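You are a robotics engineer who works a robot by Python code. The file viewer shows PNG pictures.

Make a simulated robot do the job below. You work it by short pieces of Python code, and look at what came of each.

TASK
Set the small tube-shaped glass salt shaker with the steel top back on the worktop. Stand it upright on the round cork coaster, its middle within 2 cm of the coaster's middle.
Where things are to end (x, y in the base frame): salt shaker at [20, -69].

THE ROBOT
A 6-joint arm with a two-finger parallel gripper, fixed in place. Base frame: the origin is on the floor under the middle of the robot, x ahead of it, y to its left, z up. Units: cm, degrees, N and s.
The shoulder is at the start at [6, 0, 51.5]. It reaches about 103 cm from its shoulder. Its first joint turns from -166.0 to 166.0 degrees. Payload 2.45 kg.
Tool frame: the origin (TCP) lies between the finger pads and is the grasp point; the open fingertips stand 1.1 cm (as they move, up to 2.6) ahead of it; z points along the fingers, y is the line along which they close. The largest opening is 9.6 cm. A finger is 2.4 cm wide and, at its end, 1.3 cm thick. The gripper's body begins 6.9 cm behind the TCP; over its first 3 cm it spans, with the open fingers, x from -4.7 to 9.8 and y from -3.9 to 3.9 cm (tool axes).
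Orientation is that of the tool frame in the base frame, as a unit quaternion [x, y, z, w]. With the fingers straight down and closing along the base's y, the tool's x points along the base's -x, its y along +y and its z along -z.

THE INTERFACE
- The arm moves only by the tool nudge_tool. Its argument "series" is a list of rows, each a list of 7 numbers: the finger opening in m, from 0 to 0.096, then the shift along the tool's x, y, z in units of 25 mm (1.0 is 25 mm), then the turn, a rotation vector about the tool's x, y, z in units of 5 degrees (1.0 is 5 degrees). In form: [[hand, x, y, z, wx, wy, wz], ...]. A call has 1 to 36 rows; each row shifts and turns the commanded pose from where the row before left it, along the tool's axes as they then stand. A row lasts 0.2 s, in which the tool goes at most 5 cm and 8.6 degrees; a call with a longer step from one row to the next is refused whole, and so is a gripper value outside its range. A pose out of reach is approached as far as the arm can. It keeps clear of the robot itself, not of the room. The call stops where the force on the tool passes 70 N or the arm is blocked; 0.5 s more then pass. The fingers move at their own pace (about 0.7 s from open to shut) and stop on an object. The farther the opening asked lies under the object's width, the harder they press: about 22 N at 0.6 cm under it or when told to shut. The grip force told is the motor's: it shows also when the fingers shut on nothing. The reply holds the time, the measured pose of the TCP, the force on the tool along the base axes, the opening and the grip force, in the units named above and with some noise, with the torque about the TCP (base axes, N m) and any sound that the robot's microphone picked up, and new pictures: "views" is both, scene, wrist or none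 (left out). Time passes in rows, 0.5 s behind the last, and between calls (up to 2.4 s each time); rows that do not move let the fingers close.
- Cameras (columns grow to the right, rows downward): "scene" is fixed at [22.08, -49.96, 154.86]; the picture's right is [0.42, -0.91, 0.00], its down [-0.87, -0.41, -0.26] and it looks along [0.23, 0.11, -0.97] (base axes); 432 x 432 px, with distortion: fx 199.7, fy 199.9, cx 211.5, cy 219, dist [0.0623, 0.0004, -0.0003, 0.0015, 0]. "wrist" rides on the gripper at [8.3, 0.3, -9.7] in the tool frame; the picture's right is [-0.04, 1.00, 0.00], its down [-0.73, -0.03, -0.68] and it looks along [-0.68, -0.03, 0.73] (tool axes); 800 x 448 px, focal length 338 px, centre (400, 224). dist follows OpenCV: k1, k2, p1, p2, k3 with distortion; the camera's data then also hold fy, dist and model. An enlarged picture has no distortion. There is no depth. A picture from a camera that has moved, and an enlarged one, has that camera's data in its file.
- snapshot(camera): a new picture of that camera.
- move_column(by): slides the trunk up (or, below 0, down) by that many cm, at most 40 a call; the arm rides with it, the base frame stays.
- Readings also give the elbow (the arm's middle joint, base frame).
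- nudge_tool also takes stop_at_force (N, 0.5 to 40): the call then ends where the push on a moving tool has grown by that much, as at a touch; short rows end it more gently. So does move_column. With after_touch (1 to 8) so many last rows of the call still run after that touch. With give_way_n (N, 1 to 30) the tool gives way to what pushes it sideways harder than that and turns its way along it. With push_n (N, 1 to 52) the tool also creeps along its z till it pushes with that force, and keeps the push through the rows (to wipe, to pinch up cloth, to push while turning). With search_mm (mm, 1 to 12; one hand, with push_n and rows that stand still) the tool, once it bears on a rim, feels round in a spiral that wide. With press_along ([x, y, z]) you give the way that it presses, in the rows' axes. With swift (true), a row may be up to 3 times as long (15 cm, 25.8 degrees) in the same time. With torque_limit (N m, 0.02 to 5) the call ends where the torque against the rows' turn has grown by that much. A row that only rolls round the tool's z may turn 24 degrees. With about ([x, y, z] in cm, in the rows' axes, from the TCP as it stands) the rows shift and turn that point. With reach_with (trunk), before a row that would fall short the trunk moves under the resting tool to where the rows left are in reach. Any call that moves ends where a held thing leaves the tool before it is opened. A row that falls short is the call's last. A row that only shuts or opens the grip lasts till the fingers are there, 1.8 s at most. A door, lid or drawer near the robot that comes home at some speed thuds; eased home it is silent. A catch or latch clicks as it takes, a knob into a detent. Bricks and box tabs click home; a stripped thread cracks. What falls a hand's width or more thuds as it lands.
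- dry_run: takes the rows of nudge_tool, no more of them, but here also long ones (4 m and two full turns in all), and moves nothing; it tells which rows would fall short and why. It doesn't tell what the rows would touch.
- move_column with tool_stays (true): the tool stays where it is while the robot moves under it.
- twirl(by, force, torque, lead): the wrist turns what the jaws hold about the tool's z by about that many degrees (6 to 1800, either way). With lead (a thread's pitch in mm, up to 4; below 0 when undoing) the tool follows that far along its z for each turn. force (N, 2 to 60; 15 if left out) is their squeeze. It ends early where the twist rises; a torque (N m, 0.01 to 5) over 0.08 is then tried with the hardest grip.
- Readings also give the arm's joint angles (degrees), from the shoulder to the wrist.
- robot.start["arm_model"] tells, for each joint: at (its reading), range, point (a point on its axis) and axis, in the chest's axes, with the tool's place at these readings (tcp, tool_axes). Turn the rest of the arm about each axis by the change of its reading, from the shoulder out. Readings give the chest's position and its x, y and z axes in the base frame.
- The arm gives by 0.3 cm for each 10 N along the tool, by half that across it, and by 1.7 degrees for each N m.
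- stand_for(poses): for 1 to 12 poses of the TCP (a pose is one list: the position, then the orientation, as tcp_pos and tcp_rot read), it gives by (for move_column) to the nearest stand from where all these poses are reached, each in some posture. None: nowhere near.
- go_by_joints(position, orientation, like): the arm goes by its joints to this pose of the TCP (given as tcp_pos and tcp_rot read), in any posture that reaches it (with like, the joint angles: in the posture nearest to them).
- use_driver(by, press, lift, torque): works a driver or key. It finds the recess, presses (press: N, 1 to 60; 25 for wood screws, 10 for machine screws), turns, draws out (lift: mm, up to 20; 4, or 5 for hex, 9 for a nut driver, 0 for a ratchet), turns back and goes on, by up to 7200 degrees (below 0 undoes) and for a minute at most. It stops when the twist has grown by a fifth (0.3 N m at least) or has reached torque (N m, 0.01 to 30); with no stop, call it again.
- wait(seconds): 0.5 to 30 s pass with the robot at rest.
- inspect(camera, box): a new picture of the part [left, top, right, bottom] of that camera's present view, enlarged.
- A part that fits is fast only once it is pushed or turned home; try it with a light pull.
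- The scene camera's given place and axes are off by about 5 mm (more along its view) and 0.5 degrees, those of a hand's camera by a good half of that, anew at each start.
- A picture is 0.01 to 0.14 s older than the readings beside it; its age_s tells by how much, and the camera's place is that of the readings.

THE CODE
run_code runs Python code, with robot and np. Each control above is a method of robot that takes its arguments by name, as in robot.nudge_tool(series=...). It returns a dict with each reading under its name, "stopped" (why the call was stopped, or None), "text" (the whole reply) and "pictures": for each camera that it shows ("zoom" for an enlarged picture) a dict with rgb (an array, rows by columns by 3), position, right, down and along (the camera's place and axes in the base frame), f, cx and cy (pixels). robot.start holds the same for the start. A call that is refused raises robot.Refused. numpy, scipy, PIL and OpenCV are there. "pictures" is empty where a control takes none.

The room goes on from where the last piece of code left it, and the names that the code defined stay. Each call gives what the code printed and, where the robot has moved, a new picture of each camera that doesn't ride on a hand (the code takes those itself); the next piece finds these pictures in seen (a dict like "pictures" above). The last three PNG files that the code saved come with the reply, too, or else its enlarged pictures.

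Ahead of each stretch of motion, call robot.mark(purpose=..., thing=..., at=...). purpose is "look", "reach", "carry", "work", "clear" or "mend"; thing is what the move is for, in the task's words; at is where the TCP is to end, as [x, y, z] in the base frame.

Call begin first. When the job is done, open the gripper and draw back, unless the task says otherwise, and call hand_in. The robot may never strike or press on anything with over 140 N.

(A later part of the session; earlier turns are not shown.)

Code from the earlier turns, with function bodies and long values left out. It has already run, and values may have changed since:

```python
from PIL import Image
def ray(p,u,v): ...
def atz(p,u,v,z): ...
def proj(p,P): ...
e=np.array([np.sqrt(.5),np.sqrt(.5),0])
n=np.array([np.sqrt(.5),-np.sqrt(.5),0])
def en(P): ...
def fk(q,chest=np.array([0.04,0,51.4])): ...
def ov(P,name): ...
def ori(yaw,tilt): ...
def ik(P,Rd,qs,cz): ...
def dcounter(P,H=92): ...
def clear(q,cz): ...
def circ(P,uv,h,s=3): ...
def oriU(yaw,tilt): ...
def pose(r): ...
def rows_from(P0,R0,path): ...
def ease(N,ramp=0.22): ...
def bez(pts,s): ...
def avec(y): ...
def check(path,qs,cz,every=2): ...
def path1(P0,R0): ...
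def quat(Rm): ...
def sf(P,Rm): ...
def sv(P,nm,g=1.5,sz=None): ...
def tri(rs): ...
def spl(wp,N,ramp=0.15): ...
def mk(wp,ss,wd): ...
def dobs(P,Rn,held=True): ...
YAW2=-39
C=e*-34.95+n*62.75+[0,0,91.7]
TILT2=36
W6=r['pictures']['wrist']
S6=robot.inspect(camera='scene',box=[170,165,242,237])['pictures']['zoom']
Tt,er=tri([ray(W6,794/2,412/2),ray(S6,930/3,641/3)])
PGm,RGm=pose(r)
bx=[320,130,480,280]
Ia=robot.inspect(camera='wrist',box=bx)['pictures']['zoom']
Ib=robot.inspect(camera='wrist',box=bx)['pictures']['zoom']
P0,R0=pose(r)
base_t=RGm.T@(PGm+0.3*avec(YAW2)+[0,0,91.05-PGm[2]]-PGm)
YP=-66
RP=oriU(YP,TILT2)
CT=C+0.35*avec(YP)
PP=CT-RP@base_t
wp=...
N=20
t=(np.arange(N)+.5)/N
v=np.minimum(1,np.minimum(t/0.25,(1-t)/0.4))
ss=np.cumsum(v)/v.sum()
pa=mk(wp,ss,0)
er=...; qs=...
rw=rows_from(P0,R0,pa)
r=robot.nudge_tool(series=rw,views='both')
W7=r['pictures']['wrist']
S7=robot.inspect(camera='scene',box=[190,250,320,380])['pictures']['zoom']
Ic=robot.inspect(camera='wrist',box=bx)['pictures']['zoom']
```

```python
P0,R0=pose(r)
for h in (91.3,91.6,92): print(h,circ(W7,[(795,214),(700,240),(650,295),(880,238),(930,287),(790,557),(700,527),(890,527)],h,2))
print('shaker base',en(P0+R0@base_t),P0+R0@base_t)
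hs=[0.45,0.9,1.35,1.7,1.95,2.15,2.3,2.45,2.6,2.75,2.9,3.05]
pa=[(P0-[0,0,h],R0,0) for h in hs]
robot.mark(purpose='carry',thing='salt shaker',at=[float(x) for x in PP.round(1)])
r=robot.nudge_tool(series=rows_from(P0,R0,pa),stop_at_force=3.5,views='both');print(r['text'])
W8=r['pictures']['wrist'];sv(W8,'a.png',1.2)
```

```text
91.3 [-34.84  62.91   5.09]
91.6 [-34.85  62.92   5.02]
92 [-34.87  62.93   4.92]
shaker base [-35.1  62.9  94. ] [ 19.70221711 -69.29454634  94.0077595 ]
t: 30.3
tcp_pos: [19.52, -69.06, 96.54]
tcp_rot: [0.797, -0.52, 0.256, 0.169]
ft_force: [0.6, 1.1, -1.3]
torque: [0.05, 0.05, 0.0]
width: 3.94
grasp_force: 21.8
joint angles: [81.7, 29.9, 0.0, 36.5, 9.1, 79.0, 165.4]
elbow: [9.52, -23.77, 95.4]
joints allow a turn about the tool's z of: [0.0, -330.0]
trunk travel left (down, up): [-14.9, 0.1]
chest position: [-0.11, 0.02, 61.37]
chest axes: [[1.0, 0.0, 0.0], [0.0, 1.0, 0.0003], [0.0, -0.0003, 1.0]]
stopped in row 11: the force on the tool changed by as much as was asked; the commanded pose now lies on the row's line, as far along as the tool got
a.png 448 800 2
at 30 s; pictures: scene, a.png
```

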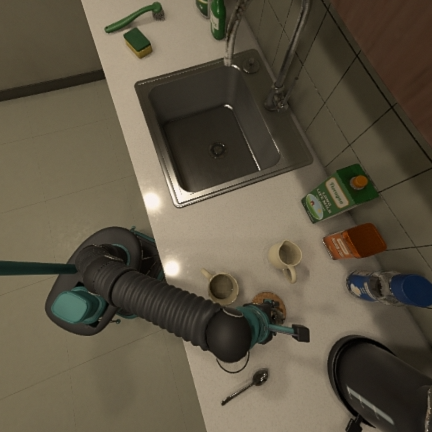

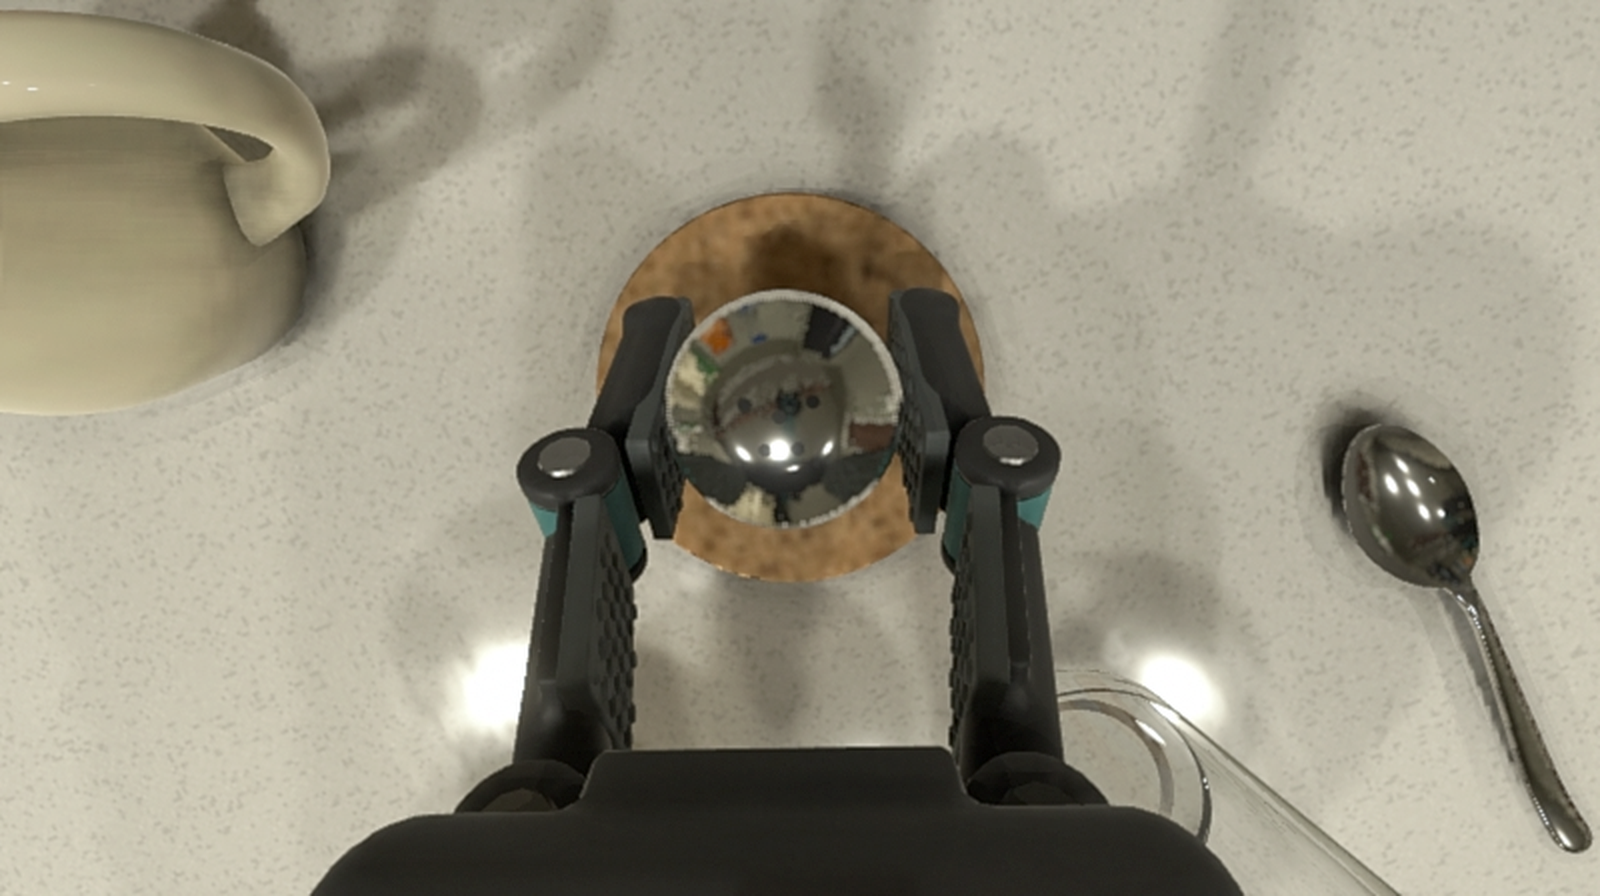

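```python
P0,R0=pose(r);a=avec(YP)
Pend=P0-13*a+[0,0,13]
pa=[(bez([P0,P0-3*a+[0,0,5.5],P0-7*a+[0,0,10.5],Pend],s),oriU(YP,36+6*s),6.2) for s in ease(12,0.3)]
qs=r['joint angles'];ok=True
for i,(P,Rn,wd) in enumerate(pa):
    qs,er=ik(P,Rn,qs,61.37);dd=dobs(P,Rn,False)
    print(i,en(P),qs.round(0),round(er,2),dd);ok&=er<0.05 and min(dd.values())>1.2
rw=rows_from(P0,R0,pa);d=robot.dry_run(series=rw)['text'];print(d,ok)
if ok and d.startswith('every row'):
    robot.mark(purpose='clear',thing='salt shaker',at=[float(x) for x in Pend.round(1)])
    r=robot.nudge_tool(series=[[0.062,0,0,0,0,0,0]],views='wrist');print(r['width'],r['ft_force'],r['stopped'])
    sv(r['pictures']['wrist'],'c.png',1.2)
    if r['width']>5.8:
        r=robot.nudge_tool(series=rw,views='both');print(r['text'])
        W9=r['pictures']['wrist'];sv(W9,'a.png',1.2)
        S9=robot.inspect(camera='scene',box=[190,250,320,380])['pictures']['zoom'];sv(S9,'b.png',1.3)
```

```text
0 [-35.   62.5  96.8] [ 82.  30.   0.  37.   9.  79. 165.] 0.0 {'mug': 1.7, 'glass': 1.3, 'jug': 6.7, 'jh': 4.0}
1 [-34.8  62.1  97.6] [ 82.  29.   0.  36.  10.  80. 165.] 0.0 {'mug': 1.8, 'glass': 1.3, 'jug': 6.9, 'jh': 4.3}
2 [-34.5  61.3  98.9] [ 82.  29.   0.  34.  10.  81. 165.] 0.0 {'mug': 1.8, 'glass': 1.5, 'jug': 7.2, 'jh': 4.8}
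3 [-34.1  60.2 100.7] [ 83.  28.   0.  33.  10.  83. 165.] 0.0 {'mug': 2.2, 'glass': 1.9, 'jug': 7.7, 'jh': 5.7}
4 [-33.6  59.  102.5] [ 83.  27.   0.  32.  11.  84. 165.] 0.0 {'mug': 3.3, 'glass': 2.0, 'jug': 8.3, 'jh': 6.7}
5 [-33.1  57.6 104.2] [ 84.  26.   0.  31.  11.  86. 165.] 0.0 {'mug': 3.5, 'glass': 2.6, 'jug': 9.0, 'jh': 8.2}
6 [-32.5  56.1 105.7] [ 84.  24.   0.  32.  12.  86. 165.] 0.0 {'mug': 3.6, 'glass': 2.3, 'jug': 10.1, 'jh': 10.0}
7 [-31.9  54.6 107.1] [ 85.  22.   0.  33.  12.  87. 164.] 0.0 {'mug': 3.4, 'glass': 3.0, 'jug': 11.6, 'jh': 12.0}
8 [-31.3  52.9 108.3] [ 86.  19.   0.  35.  13.  86. 164.] 0.0 {'mug': 4.2, 'glass': 4.2, 'jug': 13.2, 'jh': 14.0}
9 [-30.8  51.6 109. ] [ 87.  17.   0.  37.  14.  86. 163.] 0.0 {'mug': 4.9, 'glass': 4.9, 'jug': 14.4, 'jh': 15.5}
10 [-30.5  50.8 109.4] [ 87.  16.   0.  39.  14.  86. 163.] 0.0 {'mug': 5.3, 'glass': 5.3, 'jug': 15.2, 'jh': 16.4}
11 [-30.4  50.5 109.5] [ 87.  15.   0.  39.  14.  86. 163.] 0.0 {'mug': 5.5, 'glass': 5.5, 'jug': 15.5, 'jh': 16.8}
every row is in reach True
6.21 [0.2, -0.2, 0.0] None
c.png 448 800 2
t: 33.9
tcp_pos: [14.37, -57.36, 109.24]
tcp_rot: [0.784, -0.506, 0.303, 0.195]
ft_force: [0.0, -0.6, 0.7]
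torque: [0.02, -0.03, 0.03]
width: 6.21
grasp_force: 0.0
joint angles: [87.1, 14.6, 0.0, 40.8, 14.2, 84.5, 162.6]
elbow: [6.68, -14.35, 100.77]
joints allow a turn about the tool's z of: [10.0, -330.0]
trunk travel left (down, up): [-14.9, 0.1]
chest position: [-0.11, 0.03, 61.37]
chest axes: [[1.0, 0.0, 0.0], [0.0, 1.0, 0.0001], [0.0, -0.0001, 1.0]]
a.png 448 800 2
b.png 432 432 3
at 34 s; pictures: scene, c.png, a.png, b.png
```

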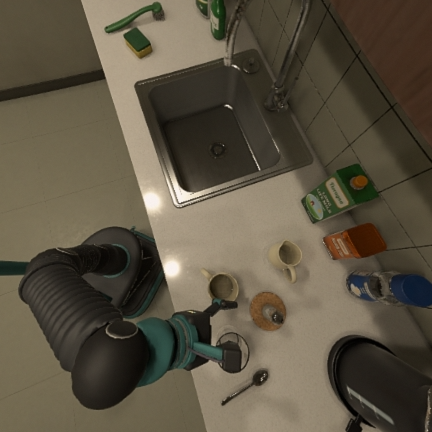

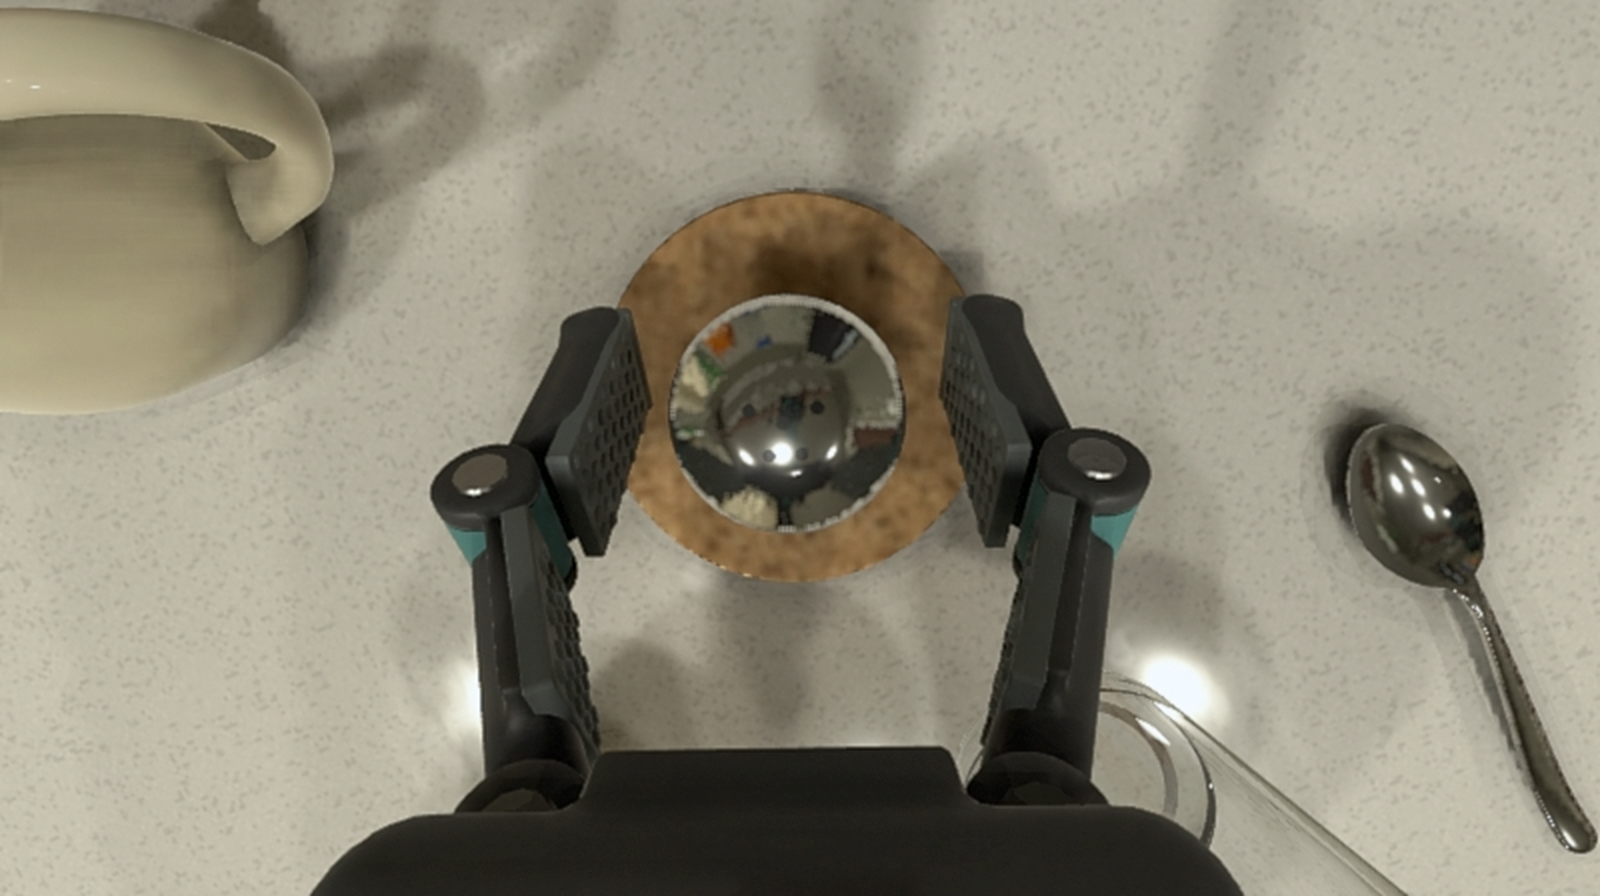

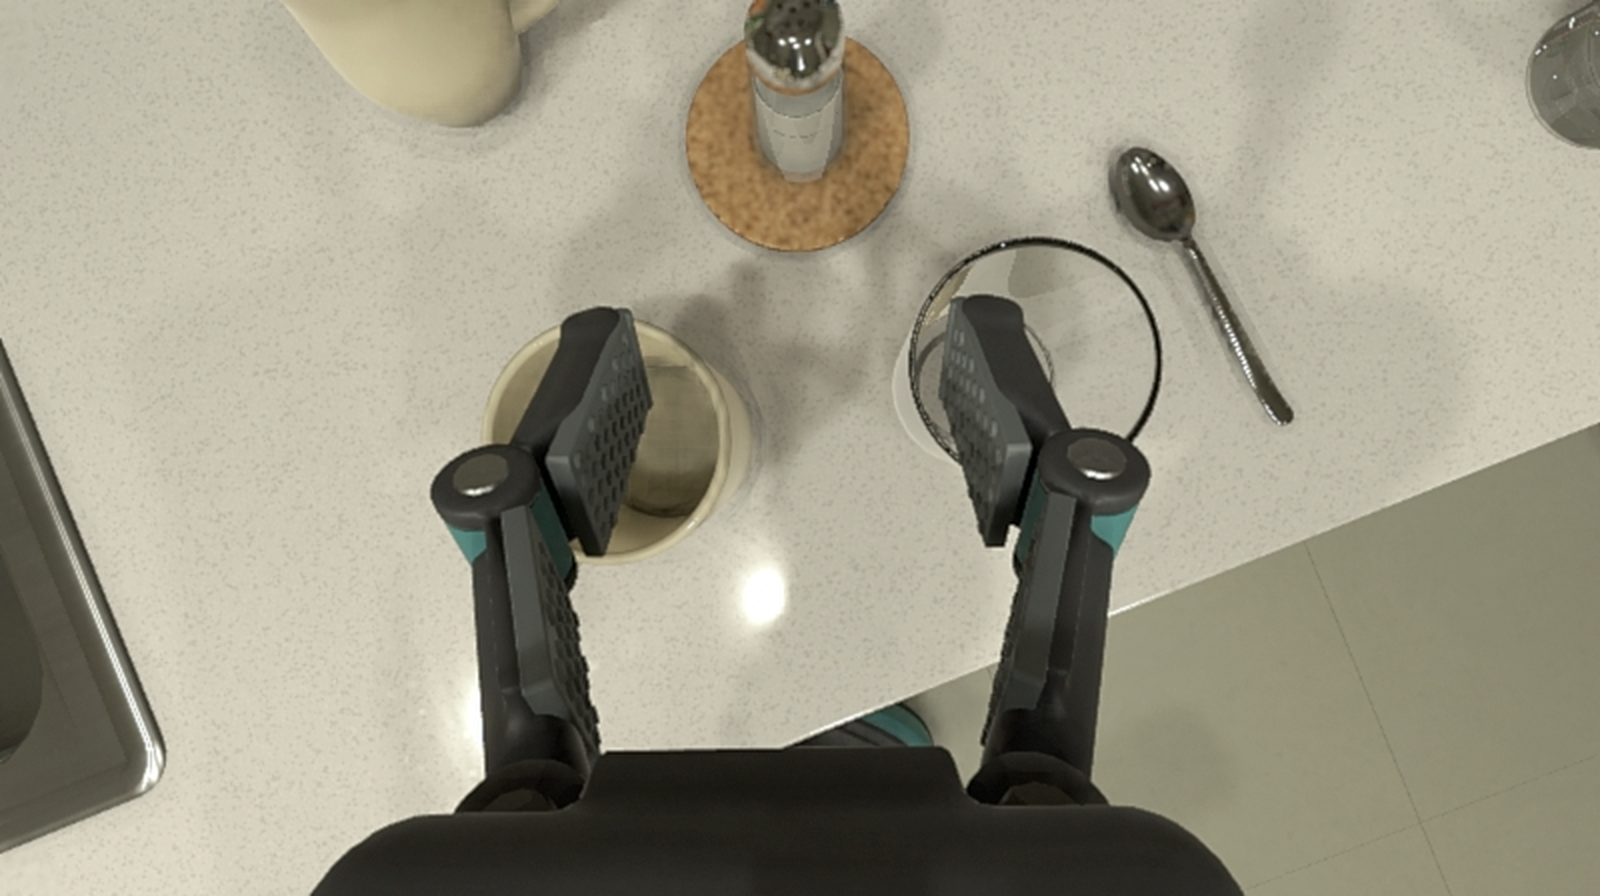

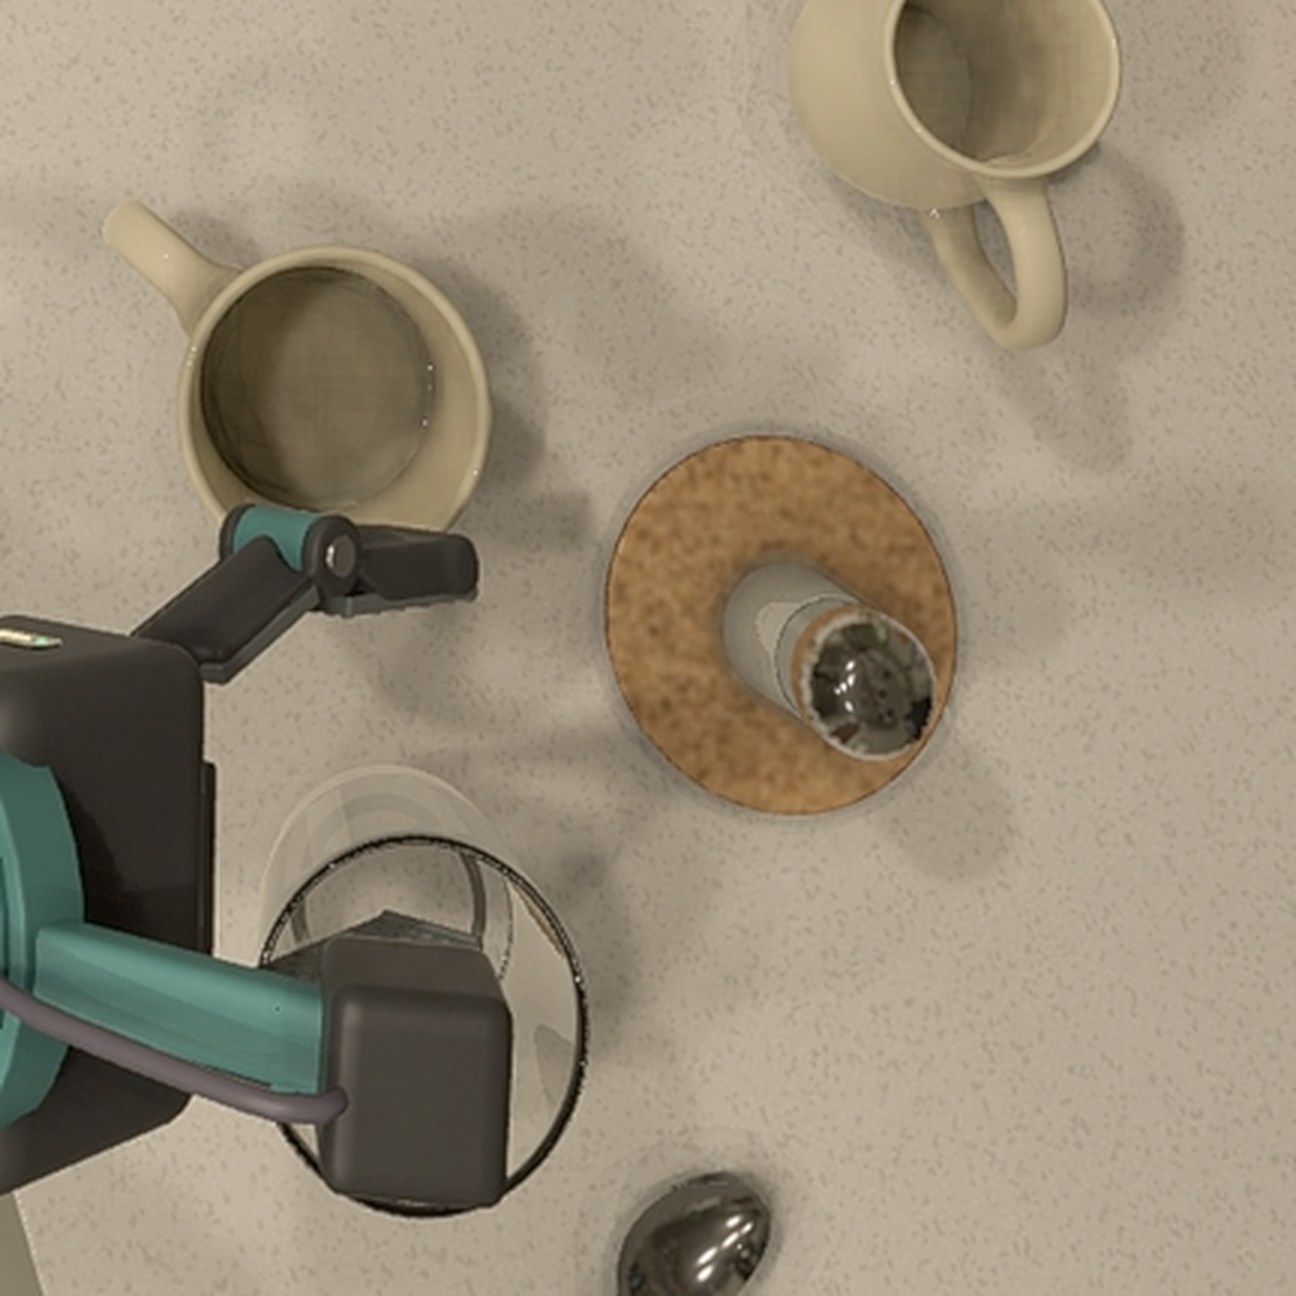

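```python
Tt,er=tri([ray(W9,797/2,12/2),ray(S9,880/3,693/3)]);print('top',Tt,er)
cc=circ(S9,[(770,435),(606,600),(795,814),(957,645)],91.6);Cc=e*cc[0]+n*cc[1];print('coaster',Cc,'offset',np.linalg.norm((Tt-Cc)[:2]))
X=robot.inspect(camera='wrist',box=[640,0,800,90])['pictures']['zoom'];sv(X,'a.png',1.2)
print(en(atz(W9,1590/2,85/2,92)))
Y=robot.inspect(camera='scene',box=[150,140,290,280])['pictures']['zoom'];sv(Y,'b.png',1.1)
```

```text
top [ 19.47454218 -68.98585254 100.97193874] [0.0, 0.0]
coaster [ 19.62221318 -69.04897718   0.        ] offset 0.1605971511294127
a.png 448 800 2
[-66.8  51.5  92. ]
b.png 432 432 3
at 34 s; pictures: a.png, b.png
```

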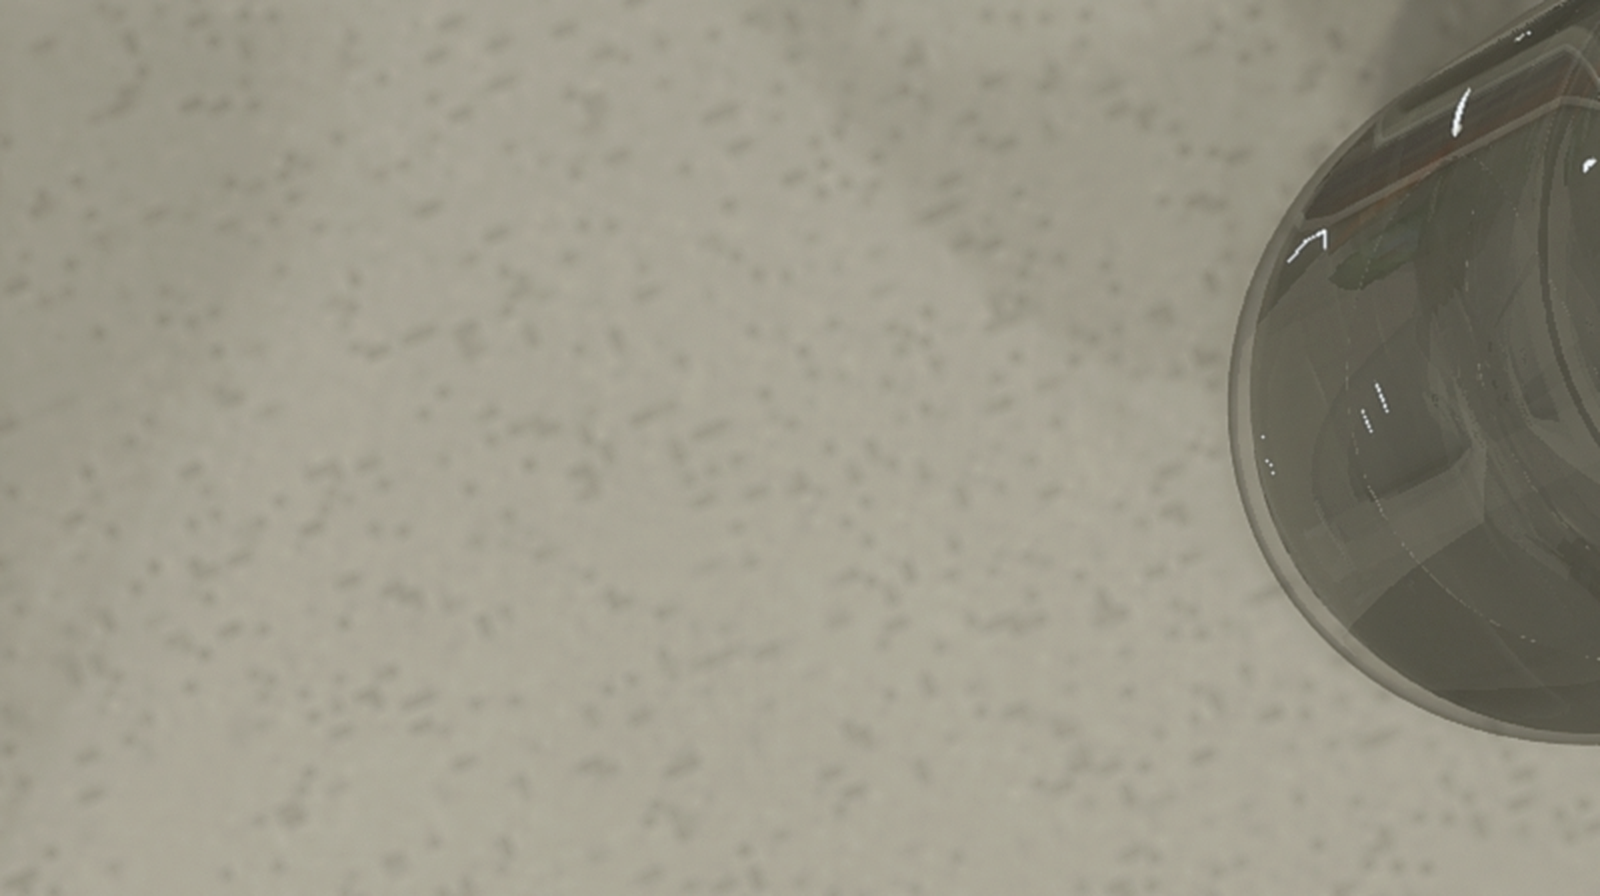

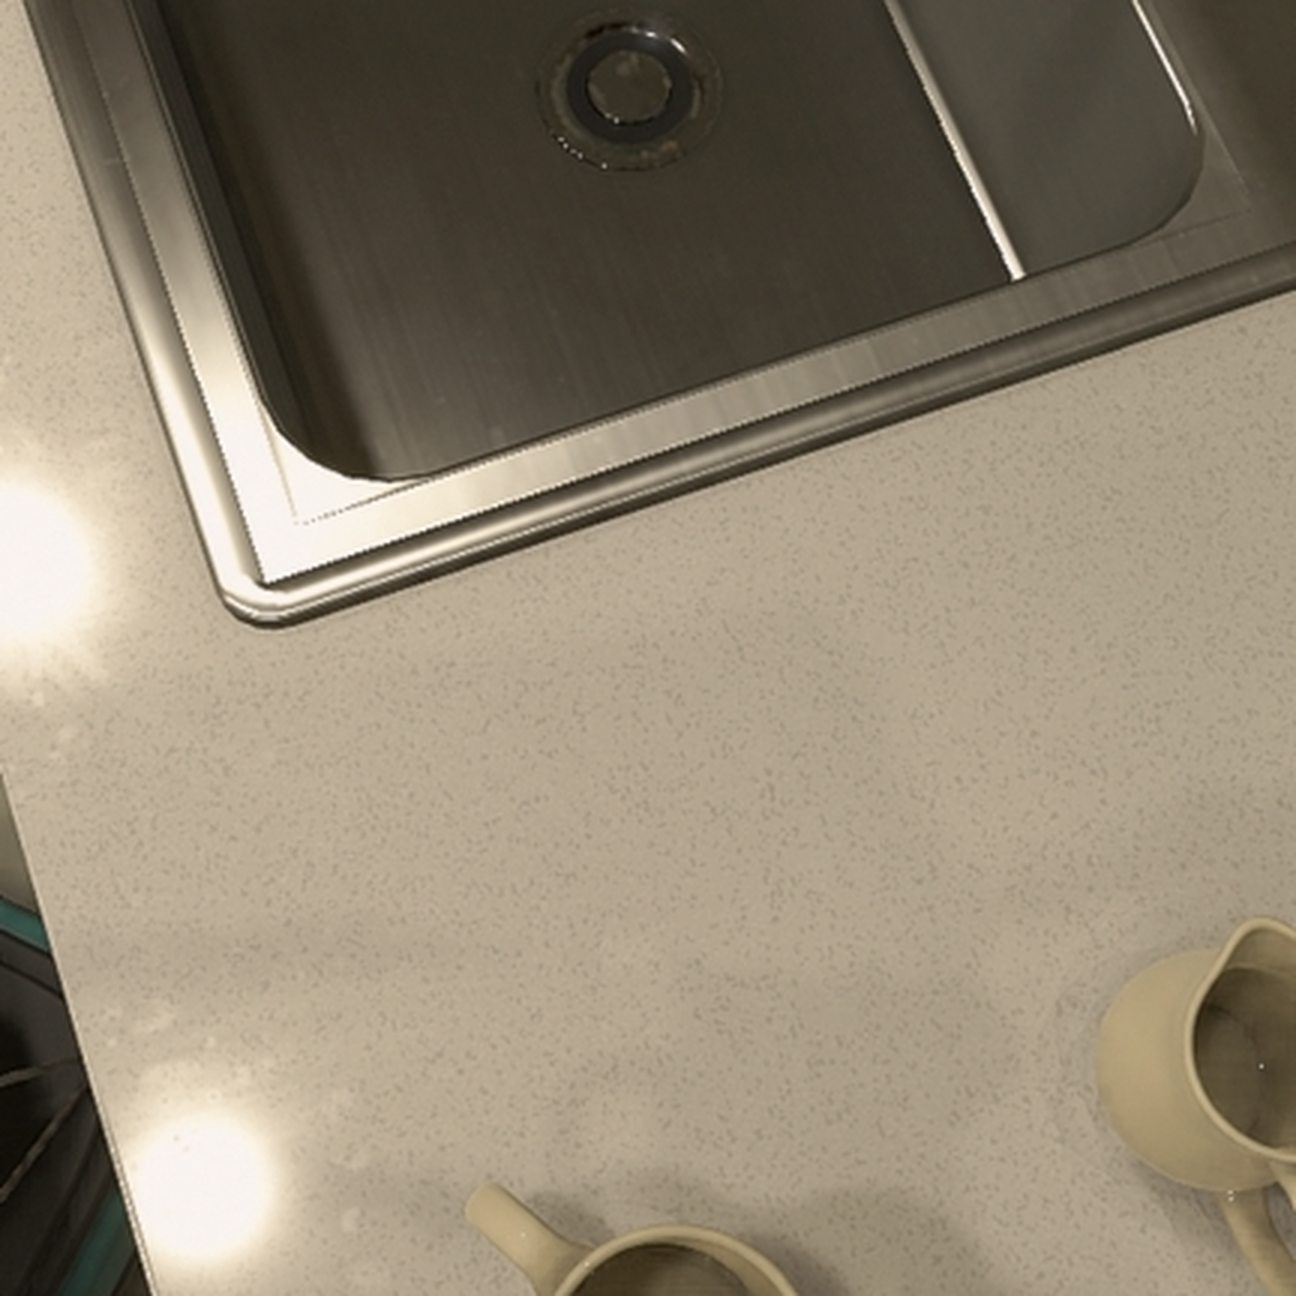

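Request:
hand_in()

```text
Handed in.
```

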